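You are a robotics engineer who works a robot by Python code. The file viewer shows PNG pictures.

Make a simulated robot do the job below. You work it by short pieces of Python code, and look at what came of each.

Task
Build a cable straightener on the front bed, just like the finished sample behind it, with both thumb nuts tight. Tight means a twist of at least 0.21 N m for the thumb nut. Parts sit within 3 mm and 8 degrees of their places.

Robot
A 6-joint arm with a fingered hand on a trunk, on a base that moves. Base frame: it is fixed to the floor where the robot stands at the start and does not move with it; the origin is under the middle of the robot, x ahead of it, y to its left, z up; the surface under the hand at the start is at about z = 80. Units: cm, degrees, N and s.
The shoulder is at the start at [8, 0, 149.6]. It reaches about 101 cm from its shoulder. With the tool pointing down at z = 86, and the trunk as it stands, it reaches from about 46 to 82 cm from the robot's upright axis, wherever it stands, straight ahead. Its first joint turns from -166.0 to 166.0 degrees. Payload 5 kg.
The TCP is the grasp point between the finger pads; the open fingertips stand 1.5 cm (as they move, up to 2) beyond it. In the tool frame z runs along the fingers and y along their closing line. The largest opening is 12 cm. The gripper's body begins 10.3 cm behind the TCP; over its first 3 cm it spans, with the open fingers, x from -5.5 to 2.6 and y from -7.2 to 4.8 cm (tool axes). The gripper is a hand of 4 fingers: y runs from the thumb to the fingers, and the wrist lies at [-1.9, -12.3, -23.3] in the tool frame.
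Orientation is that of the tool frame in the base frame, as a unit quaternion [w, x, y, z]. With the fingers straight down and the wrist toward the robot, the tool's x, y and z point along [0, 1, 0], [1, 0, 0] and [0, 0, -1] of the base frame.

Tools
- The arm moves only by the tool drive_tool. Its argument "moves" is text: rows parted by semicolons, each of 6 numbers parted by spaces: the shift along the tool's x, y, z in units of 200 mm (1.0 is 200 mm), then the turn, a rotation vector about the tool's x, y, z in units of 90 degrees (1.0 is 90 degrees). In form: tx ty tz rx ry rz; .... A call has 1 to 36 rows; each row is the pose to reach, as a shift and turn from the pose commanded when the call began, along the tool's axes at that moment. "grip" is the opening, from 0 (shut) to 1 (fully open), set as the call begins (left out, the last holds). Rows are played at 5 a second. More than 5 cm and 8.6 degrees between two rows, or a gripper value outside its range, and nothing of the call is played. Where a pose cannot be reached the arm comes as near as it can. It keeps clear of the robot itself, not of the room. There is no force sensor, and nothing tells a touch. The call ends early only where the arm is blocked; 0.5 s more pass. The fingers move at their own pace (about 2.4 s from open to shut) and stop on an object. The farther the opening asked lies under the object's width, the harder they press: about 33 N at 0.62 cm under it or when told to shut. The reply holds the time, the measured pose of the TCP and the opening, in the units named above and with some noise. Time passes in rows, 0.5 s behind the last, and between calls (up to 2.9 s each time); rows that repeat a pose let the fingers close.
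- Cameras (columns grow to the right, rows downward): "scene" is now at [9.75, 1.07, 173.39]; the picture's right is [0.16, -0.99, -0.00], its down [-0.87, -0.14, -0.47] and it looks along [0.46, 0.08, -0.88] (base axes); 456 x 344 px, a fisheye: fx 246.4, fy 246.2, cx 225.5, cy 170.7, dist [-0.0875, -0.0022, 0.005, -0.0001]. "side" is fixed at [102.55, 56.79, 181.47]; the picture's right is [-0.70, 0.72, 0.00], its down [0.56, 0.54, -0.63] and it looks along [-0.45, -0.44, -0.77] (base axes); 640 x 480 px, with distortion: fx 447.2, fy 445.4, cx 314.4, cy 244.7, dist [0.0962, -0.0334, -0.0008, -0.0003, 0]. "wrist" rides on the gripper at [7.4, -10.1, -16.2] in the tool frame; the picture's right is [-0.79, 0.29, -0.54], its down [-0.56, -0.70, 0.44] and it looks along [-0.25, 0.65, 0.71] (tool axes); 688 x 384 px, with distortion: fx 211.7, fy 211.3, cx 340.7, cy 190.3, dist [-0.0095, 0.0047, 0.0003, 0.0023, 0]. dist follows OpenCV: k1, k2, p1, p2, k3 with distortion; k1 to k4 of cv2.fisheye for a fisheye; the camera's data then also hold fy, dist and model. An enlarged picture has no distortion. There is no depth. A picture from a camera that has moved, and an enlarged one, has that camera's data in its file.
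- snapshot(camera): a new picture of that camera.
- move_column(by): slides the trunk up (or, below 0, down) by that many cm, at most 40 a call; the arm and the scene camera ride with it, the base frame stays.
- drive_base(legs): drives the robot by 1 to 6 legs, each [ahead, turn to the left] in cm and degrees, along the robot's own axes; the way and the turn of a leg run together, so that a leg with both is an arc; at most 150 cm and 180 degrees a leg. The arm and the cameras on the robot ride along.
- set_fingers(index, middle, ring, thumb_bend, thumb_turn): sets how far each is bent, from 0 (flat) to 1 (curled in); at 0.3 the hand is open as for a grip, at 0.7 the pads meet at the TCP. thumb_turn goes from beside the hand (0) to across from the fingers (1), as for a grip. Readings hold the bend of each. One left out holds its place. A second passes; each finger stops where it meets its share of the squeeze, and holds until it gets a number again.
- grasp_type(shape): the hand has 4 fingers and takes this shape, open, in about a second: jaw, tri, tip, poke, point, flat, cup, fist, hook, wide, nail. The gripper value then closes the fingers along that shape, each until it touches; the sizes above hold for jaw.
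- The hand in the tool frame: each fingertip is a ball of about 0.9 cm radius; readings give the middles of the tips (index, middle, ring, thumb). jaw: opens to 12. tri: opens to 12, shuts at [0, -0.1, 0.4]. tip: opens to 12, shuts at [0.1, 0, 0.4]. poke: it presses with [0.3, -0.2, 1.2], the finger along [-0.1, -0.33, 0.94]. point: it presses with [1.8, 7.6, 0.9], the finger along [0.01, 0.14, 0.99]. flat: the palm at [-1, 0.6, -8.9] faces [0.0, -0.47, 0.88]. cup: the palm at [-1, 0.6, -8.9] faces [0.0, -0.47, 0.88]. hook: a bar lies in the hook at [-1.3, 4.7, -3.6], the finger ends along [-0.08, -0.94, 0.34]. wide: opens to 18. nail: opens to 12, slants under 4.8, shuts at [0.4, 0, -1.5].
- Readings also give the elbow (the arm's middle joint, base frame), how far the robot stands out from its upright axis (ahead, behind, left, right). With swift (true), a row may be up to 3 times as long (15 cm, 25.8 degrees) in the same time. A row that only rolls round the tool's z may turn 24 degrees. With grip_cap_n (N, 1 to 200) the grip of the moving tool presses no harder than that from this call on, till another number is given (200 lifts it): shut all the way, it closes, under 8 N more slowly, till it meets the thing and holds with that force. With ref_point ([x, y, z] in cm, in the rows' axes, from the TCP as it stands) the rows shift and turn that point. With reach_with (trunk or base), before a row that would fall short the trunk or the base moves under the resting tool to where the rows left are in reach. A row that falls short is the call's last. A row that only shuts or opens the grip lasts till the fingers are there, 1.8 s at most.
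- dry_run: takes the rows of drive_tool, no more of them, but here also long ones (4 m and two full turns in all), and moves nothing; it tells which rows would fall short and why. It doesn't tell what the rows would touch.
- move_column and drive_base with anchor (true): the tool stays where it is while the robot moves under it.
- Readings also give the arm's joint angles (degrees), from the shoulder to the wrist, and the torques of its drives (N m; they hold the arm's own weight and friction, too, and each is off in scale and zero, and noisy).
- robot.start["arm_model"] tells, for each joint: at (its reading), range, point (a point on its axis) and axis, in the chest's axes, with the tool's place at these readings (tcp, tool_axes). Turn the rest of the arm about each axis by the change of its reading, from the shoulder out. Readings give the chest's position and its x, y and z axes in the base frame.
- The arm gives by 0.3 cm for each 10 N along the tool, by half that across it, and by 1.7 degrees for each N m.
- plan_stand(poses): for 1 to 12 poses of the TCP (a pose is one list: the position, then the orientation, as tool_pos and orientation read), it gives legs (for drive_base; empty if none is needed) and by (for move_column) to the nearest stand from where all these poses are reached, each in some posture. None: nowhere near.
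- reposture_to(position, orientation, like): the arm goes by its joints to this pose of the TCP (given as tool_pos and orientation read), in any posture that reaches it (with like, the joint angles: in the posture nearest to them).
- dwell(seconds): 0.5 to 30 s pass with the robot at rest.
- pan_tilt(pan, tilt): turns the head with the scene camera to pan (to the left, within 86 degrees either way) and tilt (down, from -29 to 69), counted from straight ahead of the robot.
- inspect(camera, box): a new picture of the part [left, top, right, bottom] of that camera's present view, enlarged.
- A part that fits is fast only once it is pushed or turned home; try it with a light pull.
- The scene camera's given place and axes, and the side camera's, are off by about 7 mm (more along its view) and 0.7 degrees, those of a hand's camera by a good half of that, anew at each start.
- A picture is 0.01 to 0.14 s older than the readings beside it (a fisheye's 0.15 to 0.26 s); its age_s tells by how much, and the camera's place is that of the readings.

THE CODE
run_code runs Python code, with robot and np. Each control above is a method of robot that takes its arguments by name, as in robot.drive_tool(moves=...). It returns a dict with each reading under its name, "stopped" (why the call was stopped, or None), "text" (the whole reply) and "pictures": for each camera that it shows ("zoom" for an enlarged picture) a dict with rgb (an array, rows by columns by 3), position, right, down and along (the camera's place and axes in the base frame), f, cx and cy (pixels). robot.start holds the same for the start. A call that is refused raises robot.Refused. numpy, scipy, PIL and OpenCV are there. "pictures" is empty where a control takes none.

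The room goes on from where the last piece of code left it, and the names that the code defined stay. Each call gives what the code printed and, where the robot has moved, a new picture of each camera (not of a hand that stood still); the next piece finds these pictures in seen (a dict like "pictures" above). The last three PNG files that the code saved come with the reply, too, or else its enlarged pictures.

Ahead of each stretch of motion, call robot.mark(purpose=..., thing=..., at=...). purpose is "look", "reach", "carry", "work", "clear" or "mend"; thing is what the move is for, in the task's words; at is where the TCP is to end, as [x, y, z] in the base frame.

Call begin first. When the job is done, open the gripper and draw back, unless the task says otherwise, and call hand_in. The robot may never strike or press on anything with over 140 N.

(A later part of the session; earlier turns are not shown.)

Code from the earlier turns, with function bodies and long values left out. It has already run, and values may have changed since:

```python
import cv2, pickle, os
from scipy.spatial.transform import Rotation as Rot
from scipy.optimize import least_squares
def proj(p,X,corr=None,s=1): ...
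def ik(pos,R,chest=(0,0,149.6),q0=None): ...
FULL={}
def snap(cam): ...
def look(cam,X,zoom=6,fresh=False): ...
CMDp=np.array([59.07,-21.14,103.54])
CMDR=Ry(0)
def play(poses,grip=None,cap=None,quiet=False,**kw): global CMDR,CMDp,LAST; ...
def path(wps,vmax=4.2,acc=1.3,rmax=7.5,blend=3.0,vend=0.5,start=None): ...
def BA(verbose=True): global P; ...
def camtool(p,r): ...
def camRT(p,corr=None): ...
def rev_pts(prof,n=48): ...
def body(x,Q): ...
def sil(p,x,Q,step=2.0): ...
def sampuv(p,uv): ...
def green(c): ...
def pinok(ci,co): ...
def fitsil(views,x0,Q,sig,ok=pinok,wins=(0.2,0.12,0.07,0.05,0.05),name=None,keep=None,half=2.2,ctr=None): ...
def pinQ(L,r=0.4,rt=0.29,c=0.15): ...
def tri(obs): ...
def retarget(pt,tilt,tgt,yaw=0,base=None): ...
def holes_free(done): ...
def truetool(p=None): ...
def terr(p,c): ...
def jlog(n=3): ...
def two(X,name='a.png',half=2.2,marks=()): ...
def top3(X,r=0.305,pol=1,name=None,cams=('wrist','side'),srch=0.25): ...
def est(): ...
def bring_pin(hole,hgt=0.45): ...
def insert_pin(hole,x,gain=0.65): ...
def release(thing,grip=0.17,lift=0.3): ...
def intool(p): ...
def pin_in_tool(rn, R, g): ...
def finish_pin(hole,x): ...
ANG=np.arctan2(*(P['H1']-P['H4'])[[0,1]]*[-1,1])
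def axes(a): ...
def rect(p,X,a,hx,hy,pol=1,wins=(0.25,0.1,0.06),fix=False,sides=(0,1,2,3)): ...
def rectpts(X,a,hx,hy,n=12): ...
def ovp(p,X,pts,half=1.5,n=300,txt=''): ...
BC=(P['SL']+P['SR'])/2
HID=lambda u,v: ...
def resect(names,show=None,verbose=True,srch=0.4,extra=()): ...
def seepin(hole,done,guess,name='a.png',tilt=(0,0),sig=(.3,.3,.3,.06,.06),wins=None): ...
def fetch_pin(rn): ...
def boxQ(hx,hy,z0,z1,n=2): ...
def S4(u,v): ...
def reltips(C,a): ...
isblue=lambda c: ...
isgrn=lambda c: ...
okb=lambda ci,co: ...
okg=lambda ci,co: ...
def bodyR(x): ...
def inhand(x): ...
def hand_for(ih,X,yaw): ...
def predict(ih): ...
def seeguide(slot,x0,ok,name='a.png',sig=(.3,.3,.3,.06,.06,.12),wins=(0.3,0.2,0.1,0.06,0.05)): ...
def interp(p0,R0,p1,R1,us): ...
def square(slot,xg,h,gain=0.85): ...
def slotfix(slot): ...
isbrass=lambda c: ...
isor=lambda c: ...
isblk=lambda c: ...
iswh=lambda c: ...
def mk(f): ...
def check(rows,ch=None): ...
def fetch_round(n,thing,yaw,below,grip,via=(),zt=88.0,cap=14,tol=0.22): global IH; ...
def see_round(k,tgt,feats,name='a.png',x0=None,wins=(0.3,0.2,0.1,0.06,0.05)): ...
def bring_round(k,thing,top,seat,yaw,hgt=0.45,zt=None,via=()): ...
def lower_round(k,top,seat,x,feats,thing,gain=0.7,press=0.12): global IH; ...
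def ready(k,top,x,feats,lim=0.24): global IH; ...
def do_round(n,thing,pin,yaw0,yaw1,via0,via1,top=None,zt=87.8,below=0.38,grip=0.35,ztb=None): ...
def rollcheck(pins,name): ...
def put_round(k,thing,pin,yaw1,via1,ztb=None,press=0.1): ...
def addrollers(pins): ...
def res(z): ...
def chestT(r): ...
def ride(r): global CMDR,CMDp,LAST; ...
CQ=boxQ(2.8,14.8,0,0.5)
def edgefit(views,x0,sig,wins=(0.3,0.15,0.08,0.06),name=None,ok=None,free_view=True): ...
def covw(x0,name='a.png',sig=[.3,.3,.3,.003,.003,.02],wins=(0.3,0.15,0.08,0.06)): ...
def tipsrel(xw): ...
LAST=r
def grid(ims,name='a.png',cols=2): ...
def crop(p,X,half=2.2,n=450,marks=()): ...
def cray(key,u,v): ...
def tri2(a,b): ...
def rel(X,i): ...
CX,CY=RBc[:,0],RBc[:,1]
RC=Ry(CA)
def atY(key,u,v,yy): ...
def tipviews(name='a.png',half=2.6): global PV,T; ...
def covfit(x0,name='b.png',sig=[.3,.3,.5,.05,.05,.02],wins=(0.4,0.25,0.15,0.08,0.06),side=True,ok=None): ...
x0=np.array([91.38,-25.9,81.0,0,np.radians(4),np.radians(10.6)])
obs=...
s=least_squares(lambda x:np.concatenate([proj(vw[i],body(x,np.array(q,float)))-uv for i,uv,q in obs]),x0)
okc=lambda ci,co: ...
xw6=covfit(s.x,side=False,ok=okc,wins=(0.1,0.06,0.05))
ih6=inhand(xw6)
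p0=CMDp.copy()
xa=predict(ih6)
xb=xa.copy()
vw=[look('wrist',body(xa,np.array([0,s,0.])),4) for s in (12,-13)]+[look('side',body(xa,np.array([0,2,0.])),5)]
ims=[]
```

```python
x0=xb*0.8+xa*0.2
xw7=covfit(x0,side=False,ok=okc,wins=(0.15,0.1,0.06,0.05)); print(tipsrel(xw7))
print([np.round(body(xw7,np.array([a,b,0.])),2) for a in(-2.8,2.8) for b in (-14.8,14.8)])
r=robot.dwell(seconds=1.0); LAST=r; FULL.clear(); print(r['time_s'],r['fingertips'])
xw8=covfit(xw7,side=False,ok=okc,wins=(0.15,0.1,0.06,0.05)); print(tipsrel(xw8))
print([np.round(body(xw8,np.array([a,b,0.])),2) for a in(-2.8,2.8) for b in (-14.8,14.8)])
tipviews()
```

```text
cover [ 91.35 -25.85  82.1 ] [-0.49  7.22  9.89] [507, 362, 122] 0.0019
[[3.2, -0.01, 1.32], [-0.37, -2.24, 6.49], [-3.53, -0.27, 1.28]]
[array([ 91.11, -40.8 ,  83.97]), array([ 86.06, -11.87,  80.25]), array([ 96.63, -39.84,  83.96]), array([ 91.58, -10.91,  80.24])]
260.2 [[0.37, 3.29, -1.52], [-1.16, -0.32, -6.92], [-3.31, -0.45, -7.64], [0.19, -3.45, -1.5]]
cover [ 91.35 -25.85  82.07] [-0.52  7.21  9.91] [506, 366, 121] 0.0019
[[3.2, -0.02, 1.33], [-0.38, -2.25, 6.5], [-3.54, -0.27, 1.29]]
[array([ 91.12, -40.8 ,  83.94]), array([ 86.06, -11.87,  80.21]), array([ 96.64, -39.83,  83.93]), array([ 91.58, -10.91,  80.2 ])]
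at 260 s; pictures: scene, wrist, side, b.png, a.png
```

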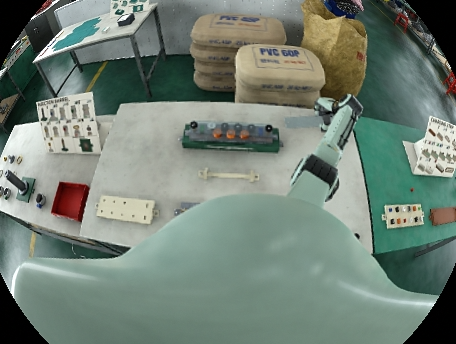

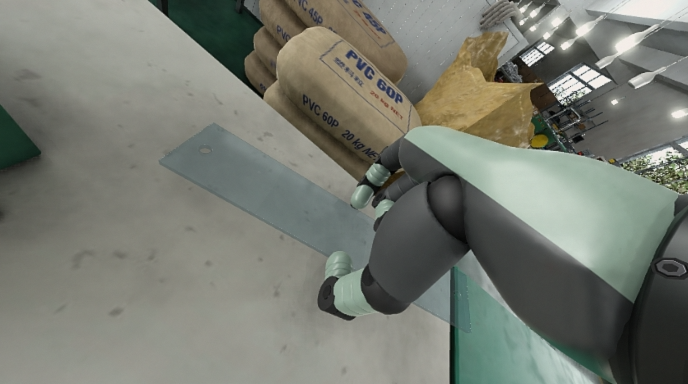

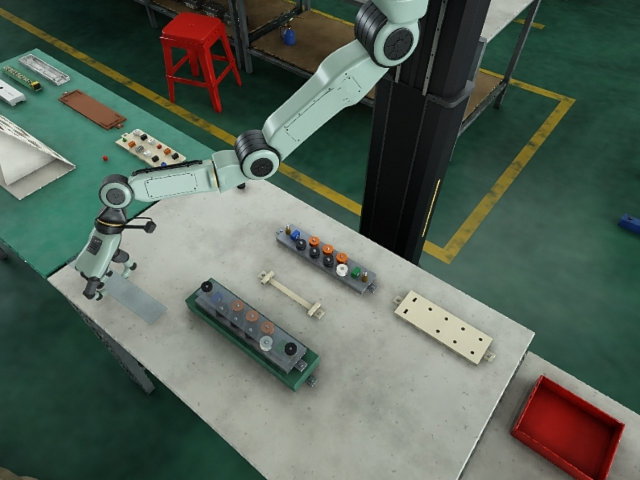

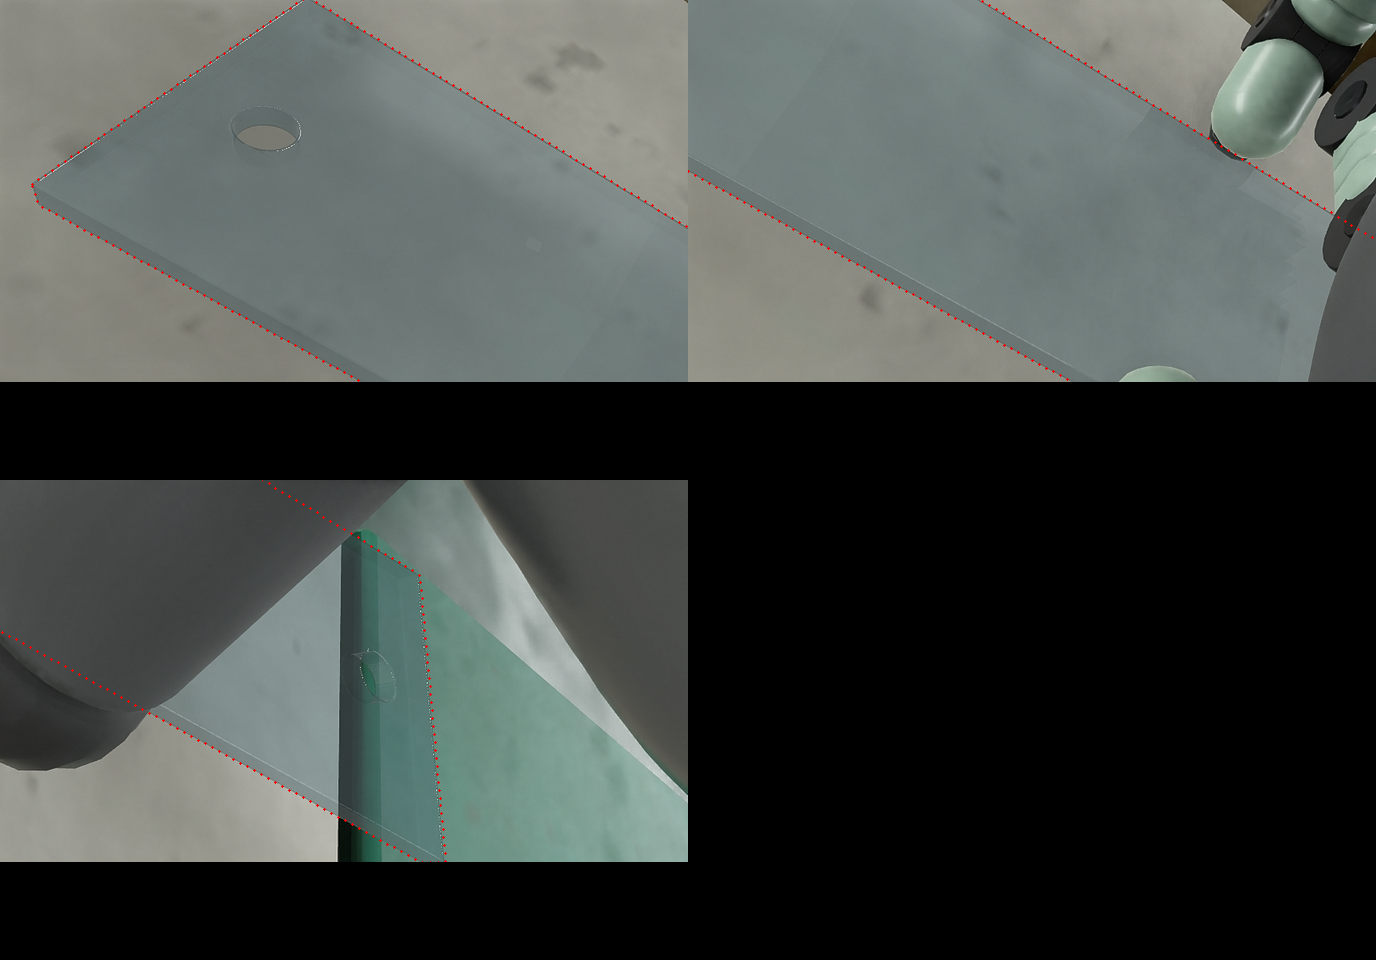

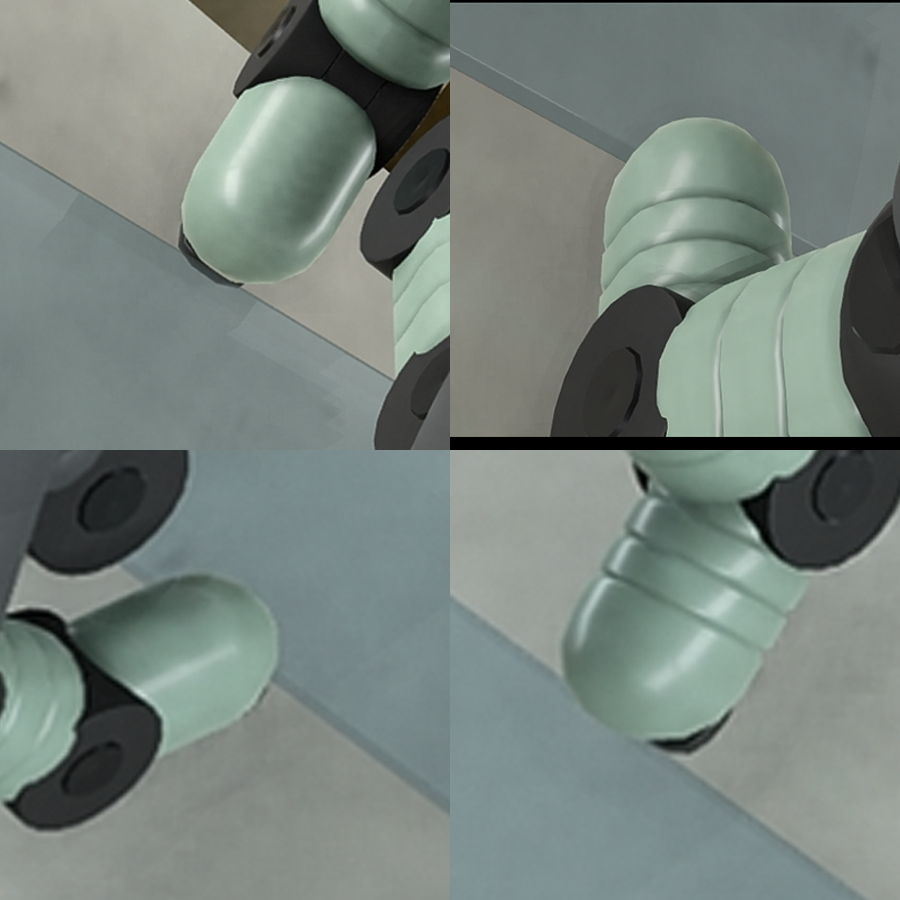

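```python
print({k:np.round(P[k],2) for k in ['pearR','pearL','searR','restL','restR','N1','N2']})
ih8=inhand(xw8)
t_,R_=truetool(); off=t_-CMDp
tg,Rg=retarget(xw8[:3]-off,xw8[3:5],xw8[:3]-off+[0,0,0.6],np.radians(-0.0))
rows=path([(tg,Rg)],vmax=0.5,acc=0.2,rmax=1.5); print(len(rows),check(rows),tg)
# reach at the bed later
tb,Rb=hand_for(ih8,[BC[0],BC[1],83.7],np.radians(ANG)); print(tb,ik(tb,Rb,(-9.3,0,132.7),LAST['joint angles'])[:2], ik(tb+[0,0,4],Rb,(-9.3,0,132.7),LAST['joint angles'])[:2])
play(rows)
snap('wrist'); xw9=covfit(predict(ih8),side=False,ok=okc,wins=(0.3,0.15,0.1,0.06,0.05)); print(tipsrel(xw9), np.round(predict(ih8)[:3],2),np.round(np.degrees(predict(ih8)[3:]),2))
```

```text
{'pearR': array([78.05, -9.97, 80.6 ]), 'pearL': array([74.32, 28.24, 80.6 ]), 'searR': array([77.75, -6.99, 84.64]), 'restL': array([60.34, 17.34, 80.59]), 'restR': array([62.21, -1.96, 80.59]), 'N1': array([ 43.85, -39.82,  82.  ]), 'N2': array([ 43.89, -32.39,  82.  ])}
5 (np.float64(0.0), array([ 28.,  47.,  39.,  26., -66., -45.]), array([ 29.,  50.,  46.,  31., -65., -43.])) [ 91.16066326 -26.08752131  82.39751534]
[46.28778119  6.01942413 83.47702238] (array([ -1.67112471,   0.69920036,   0.        , 120.5463935 ,
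         5.17105165, -84.084631  ,   4.49001399]), np.float64(4.576631834347359e-06)) (array([ -1.67082186,   3.54305358,   0.        , 124.81057434,
         5.14499712, -91.16402464,   5.12825562]), np.float64(1.6753147504213745e-05))
t 261.7 pos [91.28, -25.98, 82.53] err [0.12 0.11 0.13] rot [ 0.08 -0.16 -0.01] open 4.84 tips [0.37, 3.29, -1.52] [0.09, -3.53, -1.5] tq [0.54, 30.26, -1.06, 10.95, 1.33, 1.02, 0.09]
cover [ 90.92 -25.62  83.13] [-9.05 -1.65 10.11] [47, 143, 111] 0.0291
[[3.7, -0.29, 0.5], [1.12, -2.52, 6.21], [-3.06, -0.61, 1.42]] [ 91.35 -25.81  82.82] [-1.06 -0.31  9.92]
at 262 s; pictures: scene, wrist, side, b.png
```

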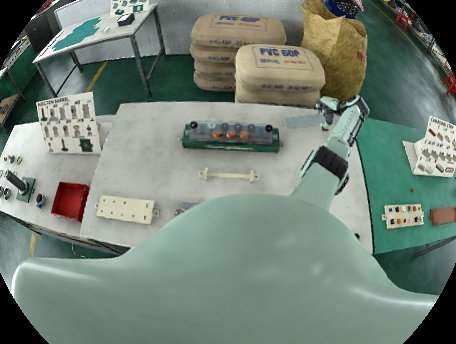

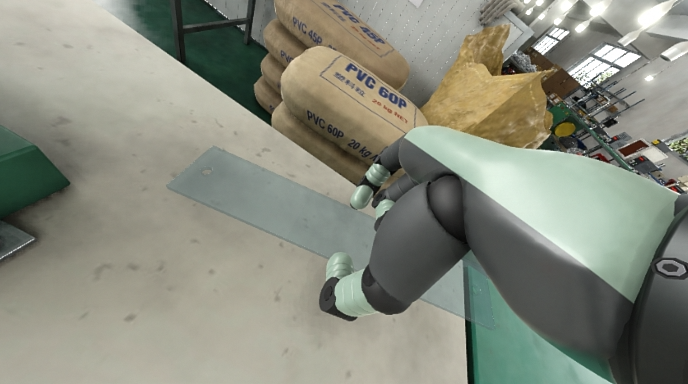

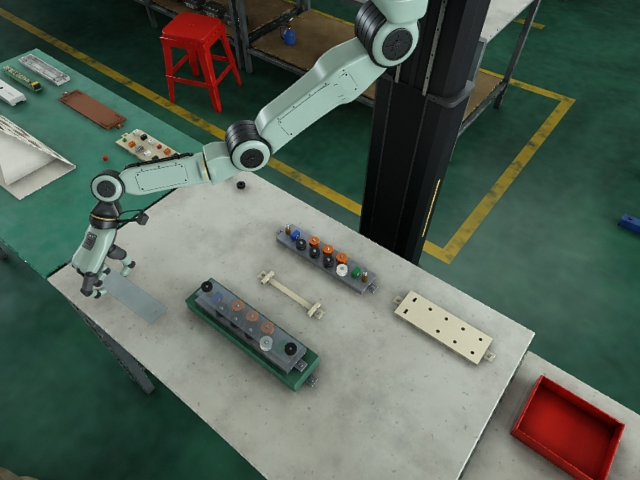

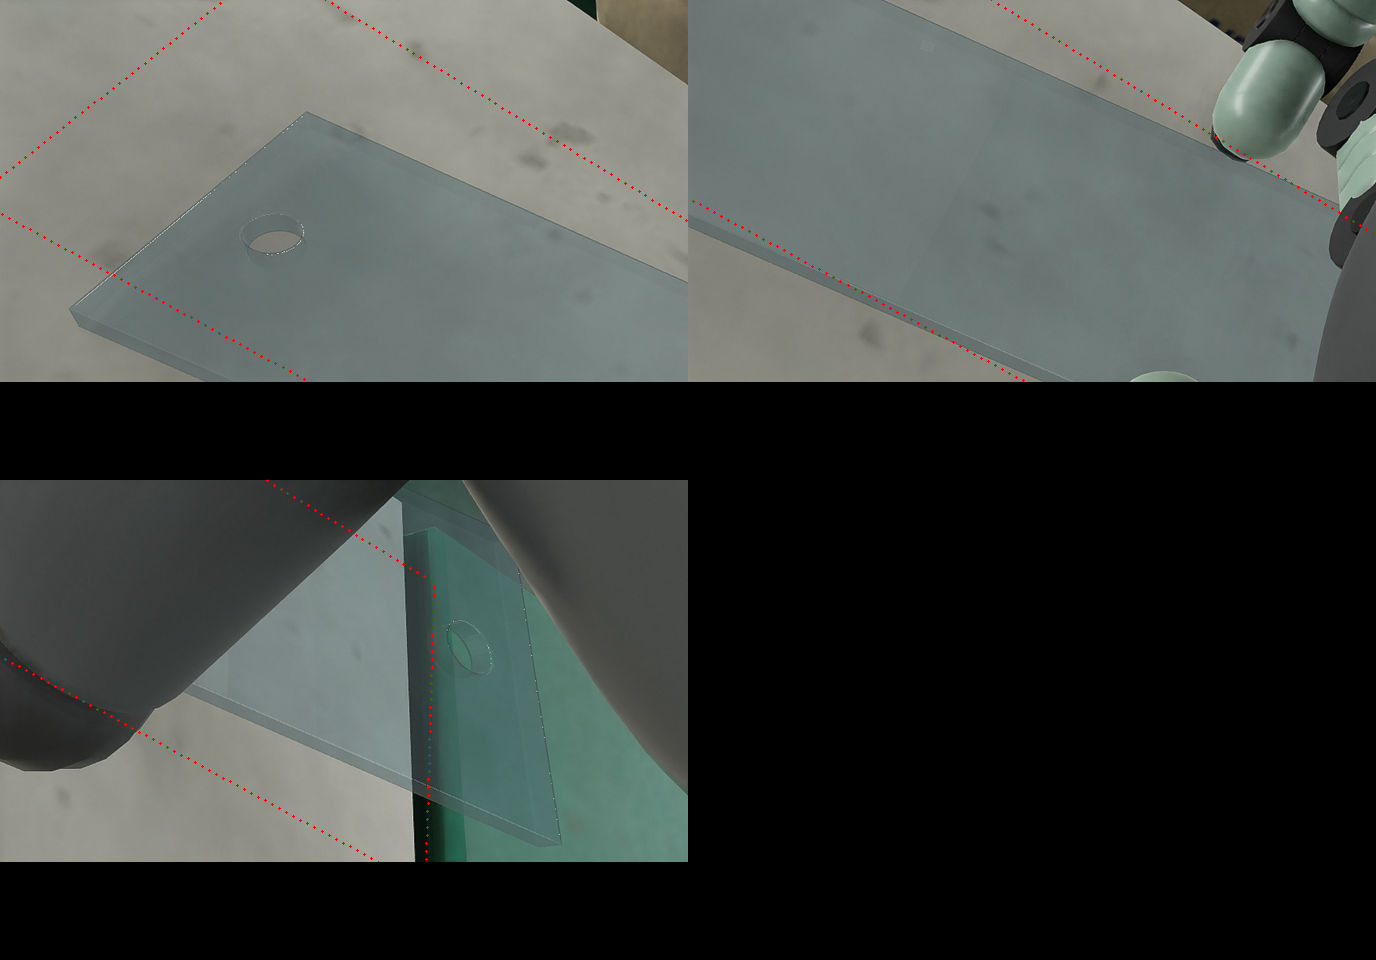

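```python
xp=predict(ih8)
vw=[look('wrist',body(xp,np.array([0,s,0.])),5) for s in (12,3,-13)]
obs=[(0,(70,309),(-2.8,14.8,0.5)),(0,(306,112),(2.8,14.8,0.5)),(0,(272,234),(0,13.4,0.5)),(2,(562,364),(-2.8,-14.8,0.5)),(2,(470,167),(0,-13.4,0.5))]
s=least_squares(lambda x:np.concatenate([proj(vw[i],body(x,np.array(q,float)))-uv for i,uv,q in obs]),xp); print(s.x,np.round(s.fun,1))
xw9=covfit(s.x,side=False,ok=okc,wins=(0.1,0.06,0.05)); print(tipsrel(xw9))
print([np.round(body(xw9,np.array([a,b,0.])),2) for a in(-2.8,2.8) for b in (-14.8,14.8)])
tipviews()
```

```text
[ 9.13464143e+01 -2.58953027e+01  8.26429894e+01 -5.12570412e-02
  1.69698514e-01  1.87192495e-01] [-0.5  0.5  0.5  0.   0.4 -0.5  0.1  0.7 -0.3 -0.9]
cover [ 91.37 -25.89  82.61] [-3.14  9.47 10.83] [503, 389, 167] 0.0019
[[3.23, -0.25, 1.45], [-0.05, -3.37, 6.32], [-3.59, -0.48, 1.5]]
[array([ 91.32, -40.77,  85.  ]), array([ 85.92, -12.1 ,  80.01]), array([ 96.81, -39.69,  85.22]), array([ 91.41, -11.02,  80.23])]
at 262 s; pictures: b.png, a.png
```

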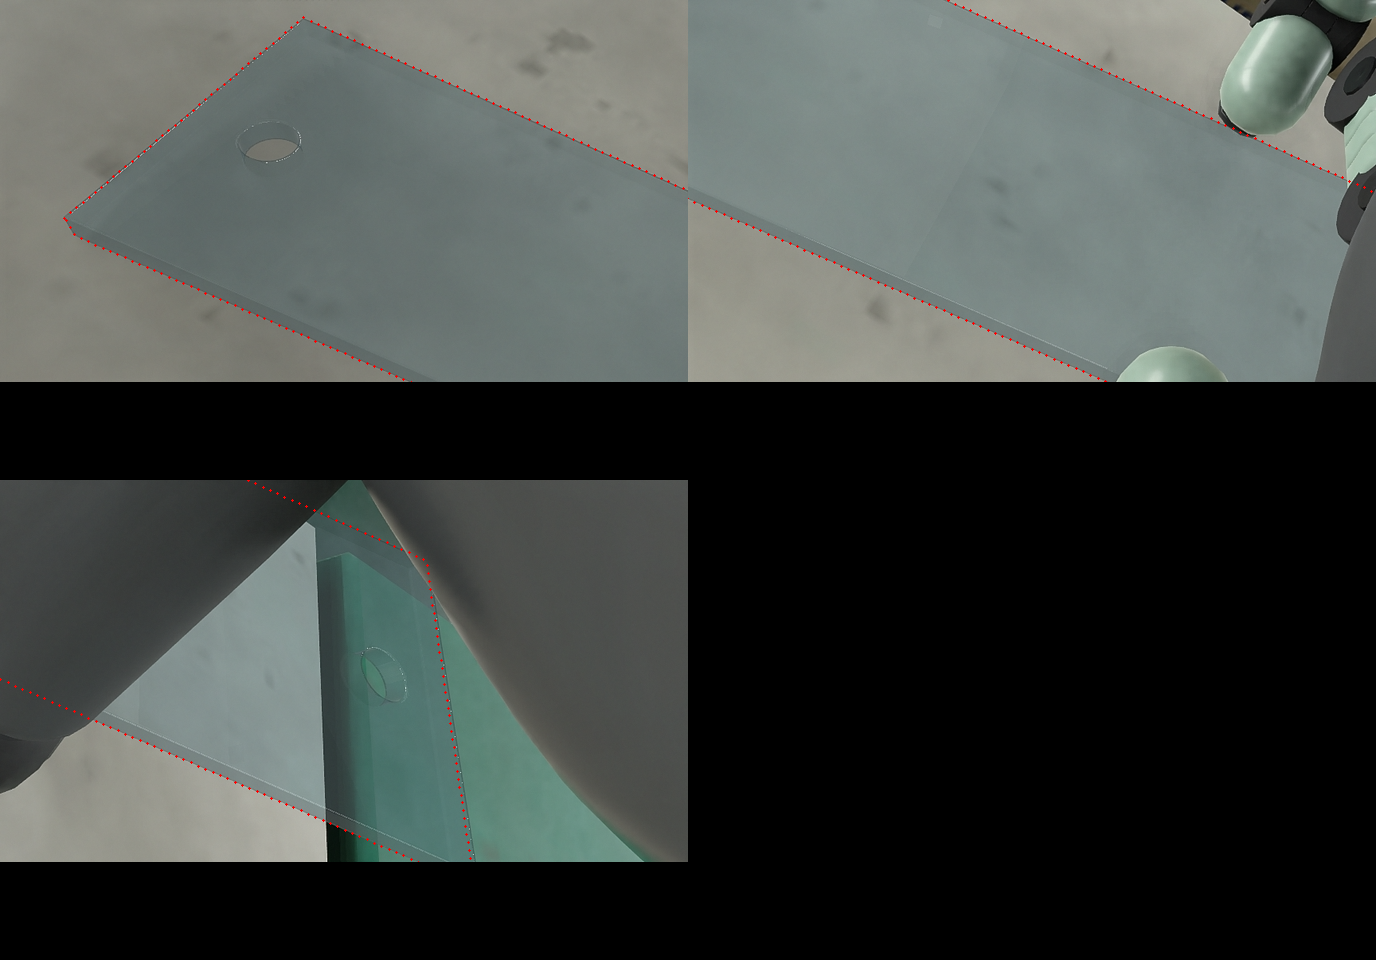

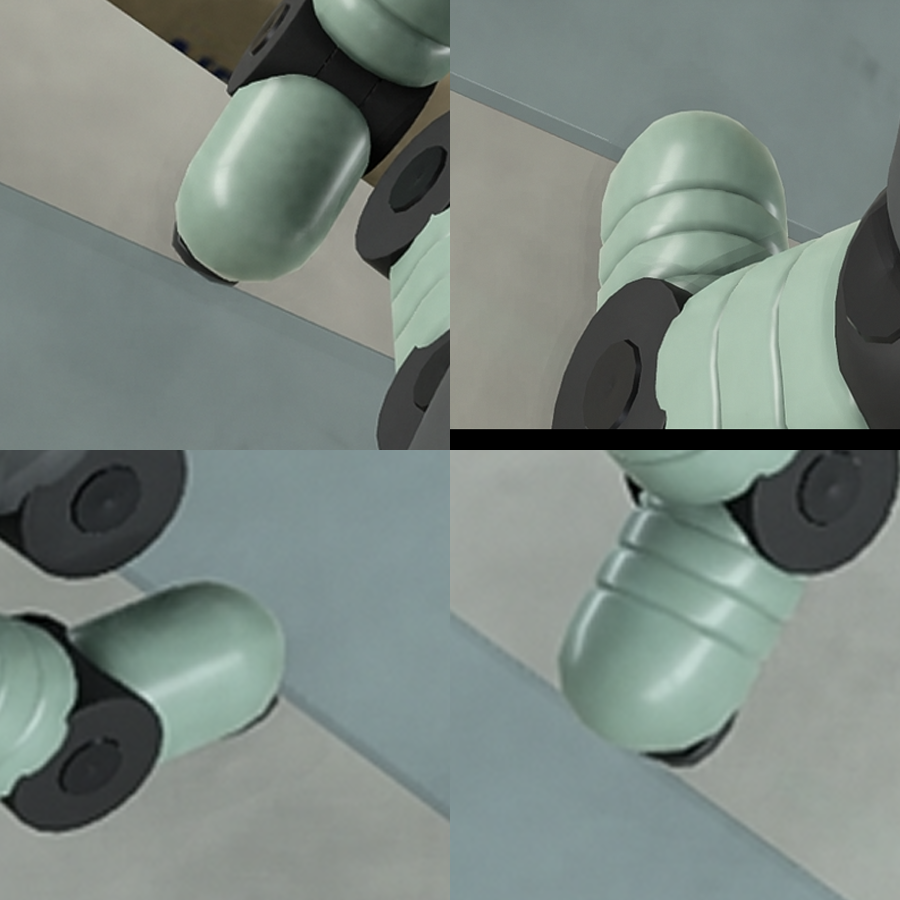

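```python
robot.mark(purpose='mend',thing='cover',at=[91.2,-26.1,79.85])
tg=np.array([91.16,-26.11,79.85])
rows=path([(tg,RC)],vmax=0.7,acc=0.25,rmax=2.0); print(len(rows),check(rows))
play(rows)
x0=np.array([91.38,-25.9,80.03,0,0,np.radians(10.4)])
snap('wrist'); xw10=covfit(x0,side=False,ok=okc,wins=(0.3,0.15,0.1,0.06,0.05)); print(tipsrel(xw10),LAST['fingertips'])
```

```text
4 (np.float64(0.0), array([ 27.,  46.,  41.,  25., -65., -45.]), array([ 29.,  49.,  43.,  30., -61., -44.]))
t 263.0 pos [91.29, -26.21, 80.07] err [ 0.13 -0.1   0.22] rot [ 0.06  0.25 -0.1 ] open 4.81 tips [0.27, 3.13, -1.51] [0.34, -3.47, -1.37] tq [1.53, 28.83, -0.81, 10.65, 1.06, 1.27, 0.03]
cover [ 91.43 -25.87  80.22] [-1.07  0.83 10.45] [489, 353, 331] 0.002
[[3.13, -0.05, 1.26], [0.03, -1.65, 6.82], [-3.48, 0.0, 1.27]] [[0.27, 3.13, -1.51], [-1.23, -0.09, -7.02], [-3.31, -0.45, -7.64], [0.34, -3.47, -1.37]]
at 263 s; pictures: scene, wrist, side, b.png
```

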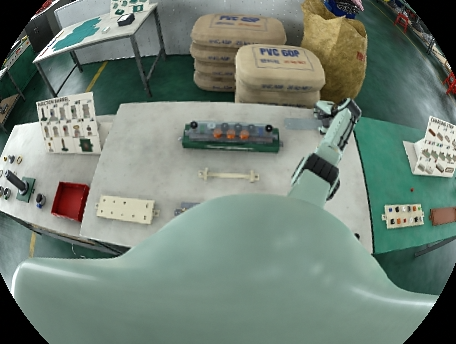

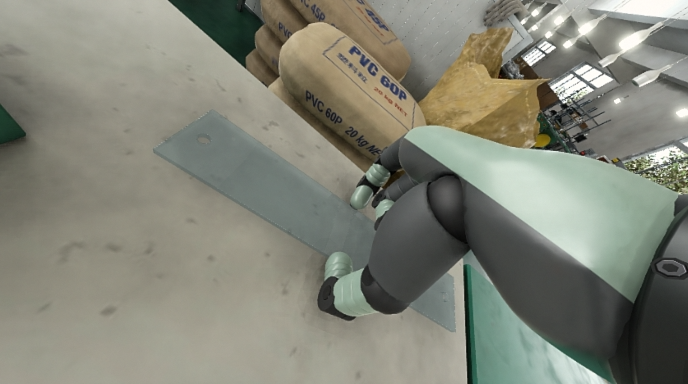

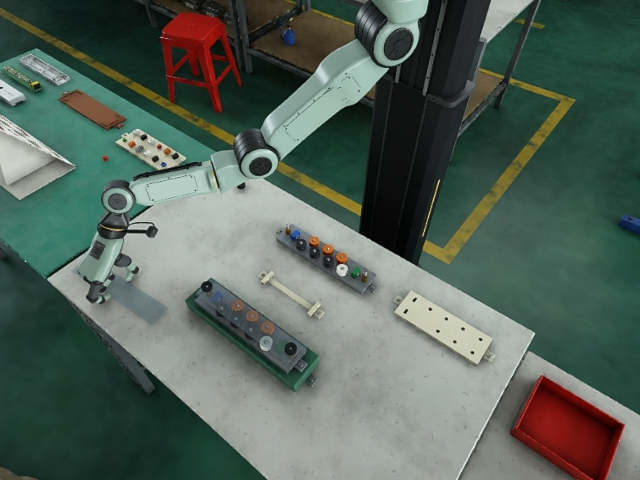

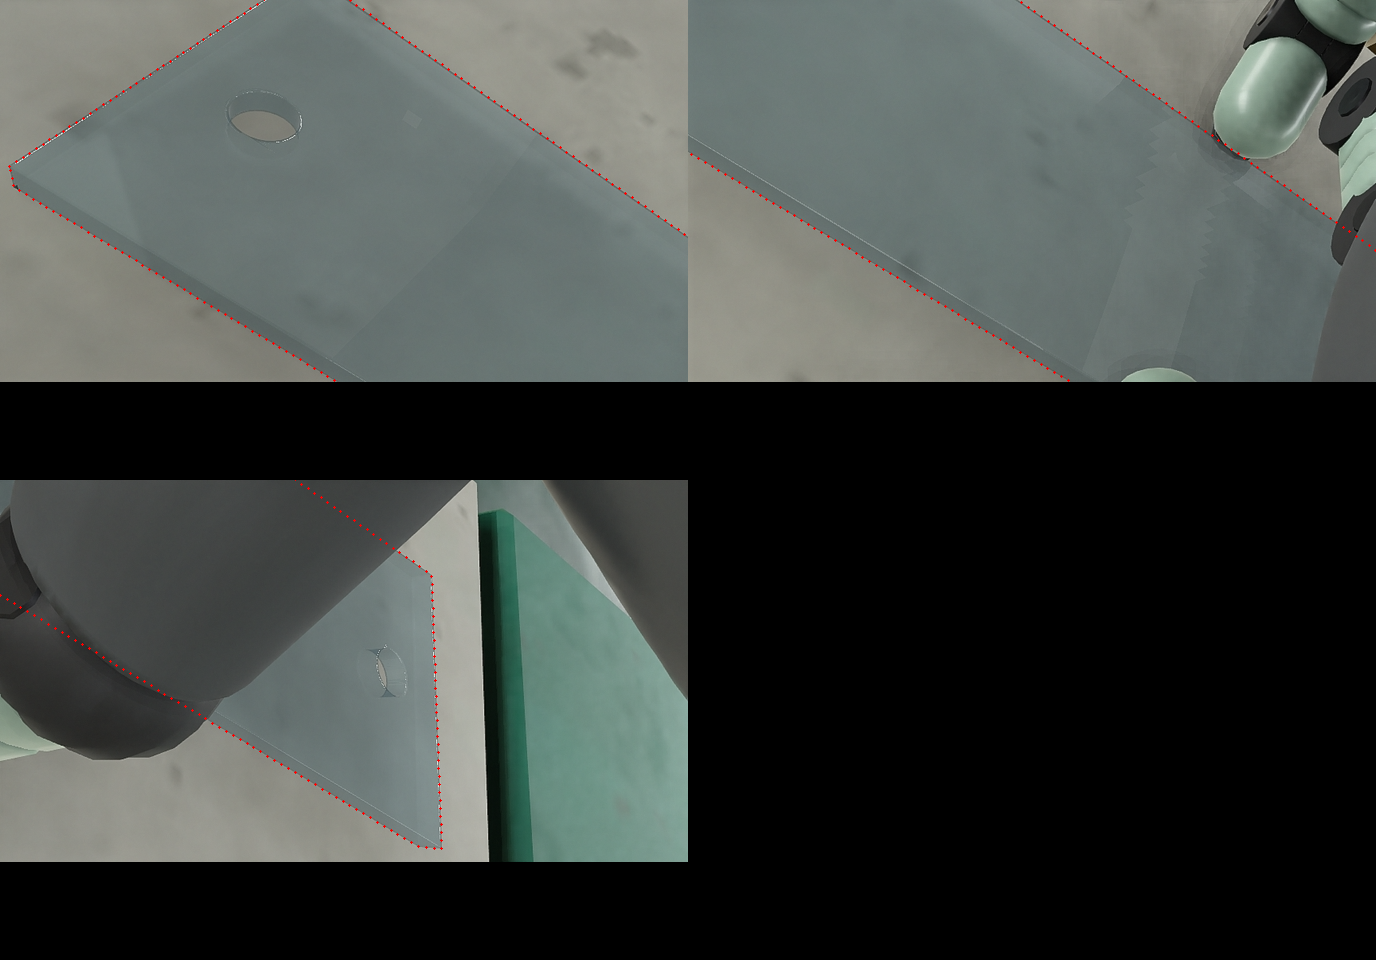

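```python
p0=CMDp.copy()
robot.mark(purpose='mend',thing='cover',at=(p0+0.85*CY-[0,0,0.2]).round(2).tolist())
play([(p0-[0,0,0.05],CMDR),(p0+0.3*CY-[0,0,0.03],CMDR),(p0+0.7*CY-[0,0,0.05],CMDR),(p0+0.85*CY-[0,0,0.2],CMDR)],grip=5.2/12)
x0=xw10.copy(); x0[2:5]=[80.03,0,0]
snap('wrist'); xw11=covfit(x0,side=False,ok=okc,wins=(0.3,0.15,0.1,0.06,0.05)); print(tipsrel(xw11),LAST['fingertips'])
```

```text
t 264.3 pos [91.38, -25.29, 79.85] err [ 0.38 -0.02  0.2 ] rot [ 0.06  0.25 -0.1 ] open 5.21 tips [0.18, 3.54, -1.17] [0.17, -3.6, -1.29] tq [1.39, 26.67, -0.8, 10.42, 0.74, 0.91, 0.02]
cover [ 91.41 -25.71  80.04] [ 0.14 -0.04  9.91] [482, 341, 319] 0.0019
[[3.58, 0.68, 1.04], [-0.3, -0.75, 5.65], [-3.56, 0.58, 1.17]] [[0.18, 3.54, -1.17], [-1.2, -0.36, -5.77], [-3.29, -0.8, -6.7], [0.17, -3.6, -1.29]]
at 264 s; pictures: scene, wrist, side, b.png
```

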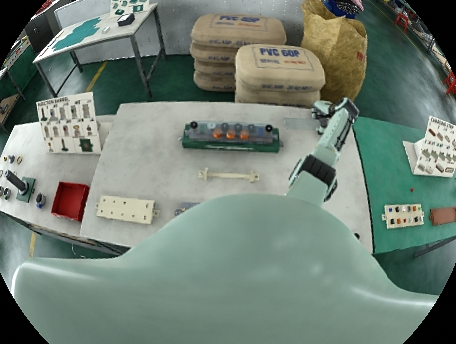

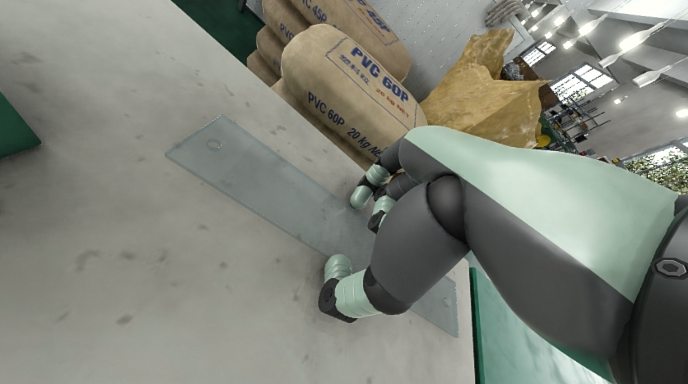

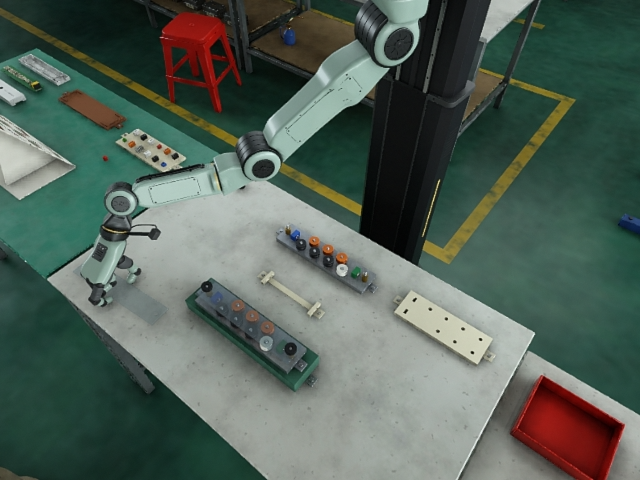

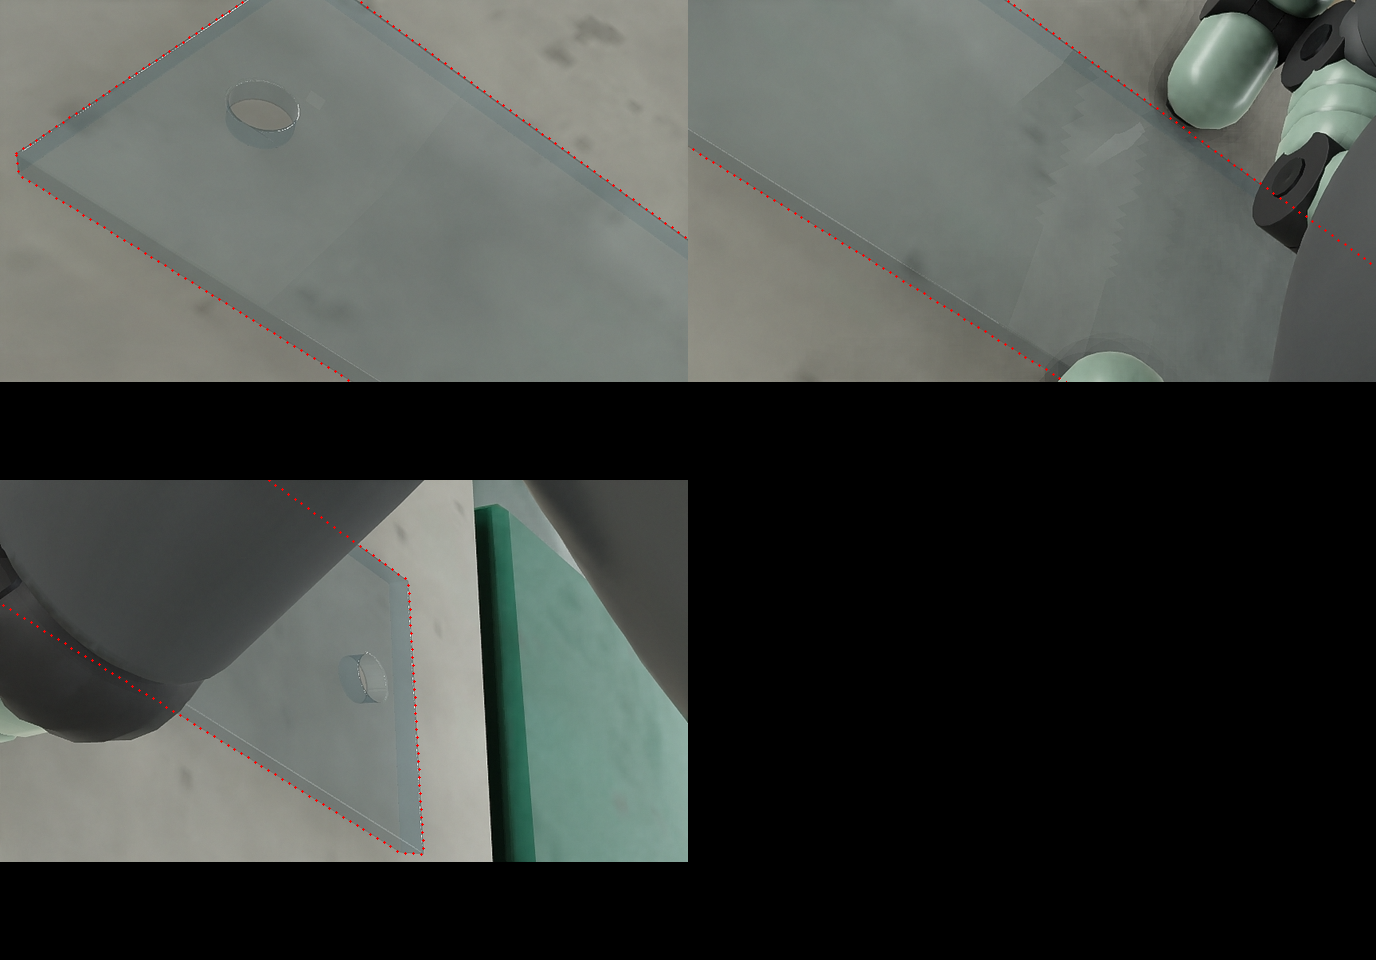

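```python
p0=CMDp.copy()
play([(p0,CMDR)]*2,grip=0,cap=14)
snap('wrist'); xw12=covfit(xw11,side=False,ok=okc,wins=(0.3,0.15,0.1,0.06,0.05),name=None); print(tipsrel(xw12),LAST['fingertips'])
ih=inhand(xw12)
robot.mark(purpose='carry',thing='cover',at=[46.3,7.0,83.5])
play([(p0+[0,0,dz],CMDR) for dz in (0.12,0.3,0.5,0.75,1.0,1.2,1.3)])
snap('wrist'); xa=predict(ih)
def covshow(xs_,name='a.png',side=True):
    xa=xs_[0]
    vw=[look('wrist',body(xa,np.array([0,s,0.])),4) for s in (12,2,-13)]+([look('side',body(xa,np.array([0,2,0.])),5)] if side else [])
    ims=[]
    for p in vw:
        m=p['rgb'].copy()
        for xx,col in zip(xs_,((255,0,0),(0,0,255))):
            for uv in sil(p,xx,CQ,10)[:,3:5]: cv2.circle(m,(int(round(uv[0])),int(round(uv[1]))),1,col,-1)
        ims.append(m)
    grid(ims,name); return vw
vw=covshow([xa]); print(np.round(xa[:3],2),np.round(np.degrees(xa[3:]),2),LAST['fingertips'])
```

```text
t 265.6 pos [91.38, -25.34, 79.84] err [ 0.38 -0.07  0.19] rot [ 0.07  0.09 -0.19] open 5.02 tips [0.33, 3.29, -1.32] [0.16, -3.39, -1.46] tq [0.93, 26.7, -0.82, 9.71, 0.94, 0.91, 0.13]
cover [ 91.54 -25.68  80.04] [ 0.18 -0.02  9.99] [489, 353, 338] 0.002
[[3.19, 0.76, 1.19], [-0.48, -0.8, 6.24], [-3.48, 0.52, 1.33]] [[0.33, 3.29, -1.32], [-1.19, -0.4, -6.37], [-3.28, -0.79, -7.26], [0.16, -3.39, -1.46]]
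t 267.4 pos [91.21, -25.37, 81.19] err [ 0.21 -0.1   0.24] rot [ 0.06  0.25 -0.1 ] open 5.02 tips [0.33, 3.29, -1.32] [0.16, -3.39, -1.46] tq [0.9, 28.48, 0.13, 10.41, 1.06, 1.19, 0.13]
[ 91.41 -25.75  81.31] [ 0.28  0.1  10.  ] [[0.33, 3.29, -1.32], [-1.13, -0.31, -6.87], [-3.28, -0.47, -7.78], [0.16, -3.39, -1.46]]
at 267 s; pictures: scene, wrist, side, a.png
```

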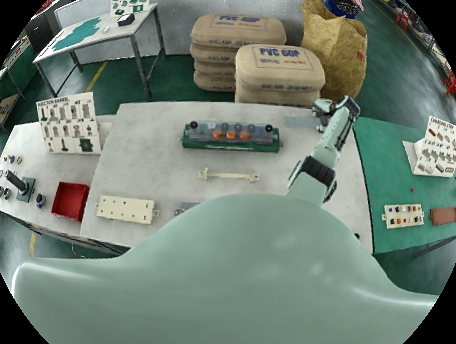

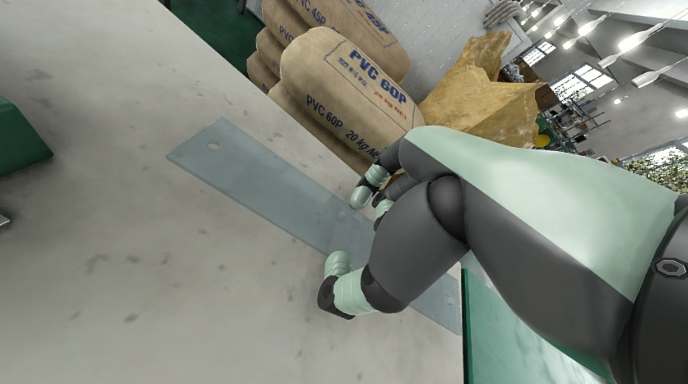

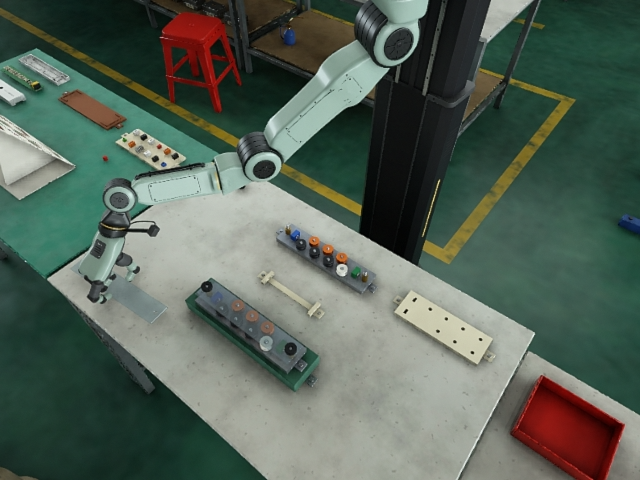

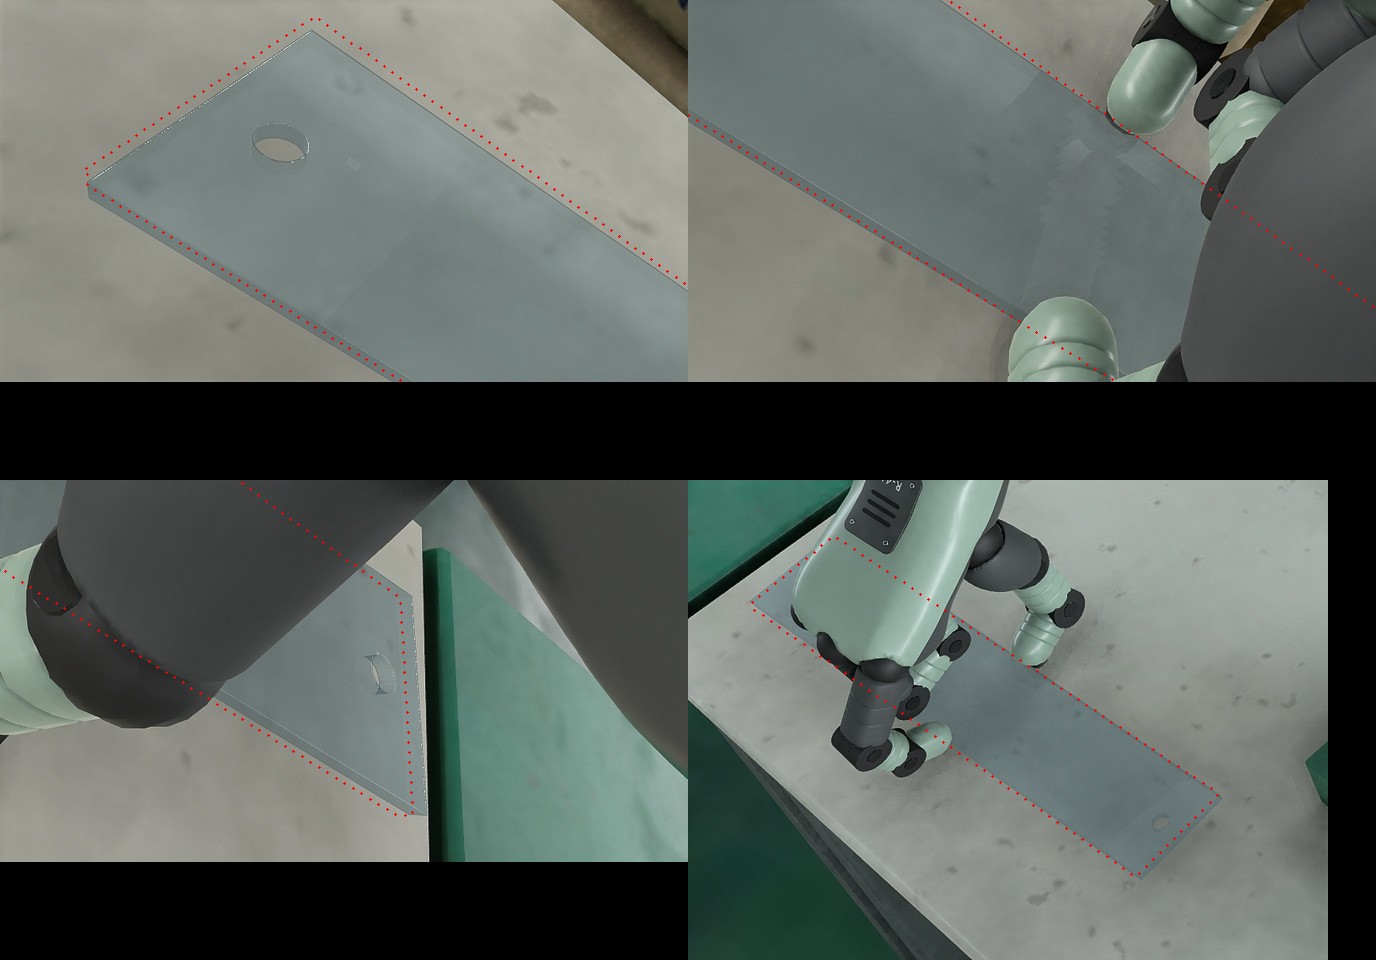

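```python
x0=xa.copy(); x0[4]+=np.radians(1.7)
xw13=covfit(x0,side=False,ok=okc,wins=(0.15,0.1,0.06,0.05),name=None); print(tipsrel(xw13)); ih13=inhand(xw13)
rows=path([(CMDp+[-1.0,-0.8,1.2],CMDR)],vmax=0.6,acc=0.2); print(len(rows))
play(rows)
snap('wrist'); xw14=covfit(predict(ih13),side=False,ok=okc,wins=(0.15,0.1,0.06,0.05),name='b.png'); print(tipsrel(xw14)); ih14=inhand(xw14)
print([np.round(body(xw14,np.array([a,b,0.])),2) for a in(-2.8,2.8) for b in (-14.8,14.8)])
dp=np.degrees(Rot.from_matrix(ih14[1]@ih13[1].T).as_rotvec()); print('in-hand change',np.round(ih14[0]-ih13[0],2),np.round(dp,2))
if np.linalg.norm(dp)<1.0:
    r=robot.drive_base(legs=[[-21.8,0]]); ride(r); print(r['time_s'],r['robot x, y, heading'],r['opening'])
    snap('wrist'); vw=covshow([predict(ih14)])
```

```text
cover [ 91.4  -25.77  81.33] [ 0.44  1.58 10.03] [492, 345, 347] 0.0021
[[3.2, 0.75, 1.21], [-0.41, -0.89, 6.7], [-3.48, 0.51, 1.31]]
4
t 268.6 pos [90.18, -25.99, 82.2] err [0.18 0.08 0.05] rot [ 0.06  0.25 -0.19] open 5.02 tips [0.33, 3.29, -1.32] [0.16, -3.39, -1.46] tq [0.69, 29.65, -0.88, 10.38, 1.06, 1.22, 0.11]
cover [ 90.28 -26.48  82.51] [0.67 1.86 9.97] [494, 344, 198] 0.0019
[[3.23, 0.77, 1.17], [-0.41, -0.91, 6.63], [-3.45, 0.52, 1.24]]
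[array([ 90.08, -41.53,  83.01]), array([ 84.95, -12.39,  82.09]), array([ 95.6 , -40.56,  82.93]), array([ 90.47, -11.42,  82.  ])]
in-hand change [-0.02 -0.04 -0.06] [ 0.28 -0.34  0.06]
ride [-2.163e+01  1.000e-02 -8.000e-02] 0.42 err [0.08 0.01 0.33] None
270.7 [-8.92, -0.23, 0.4] 5.02
at 271 s; pictures: scene, wrist, side, b.png, a.png
```

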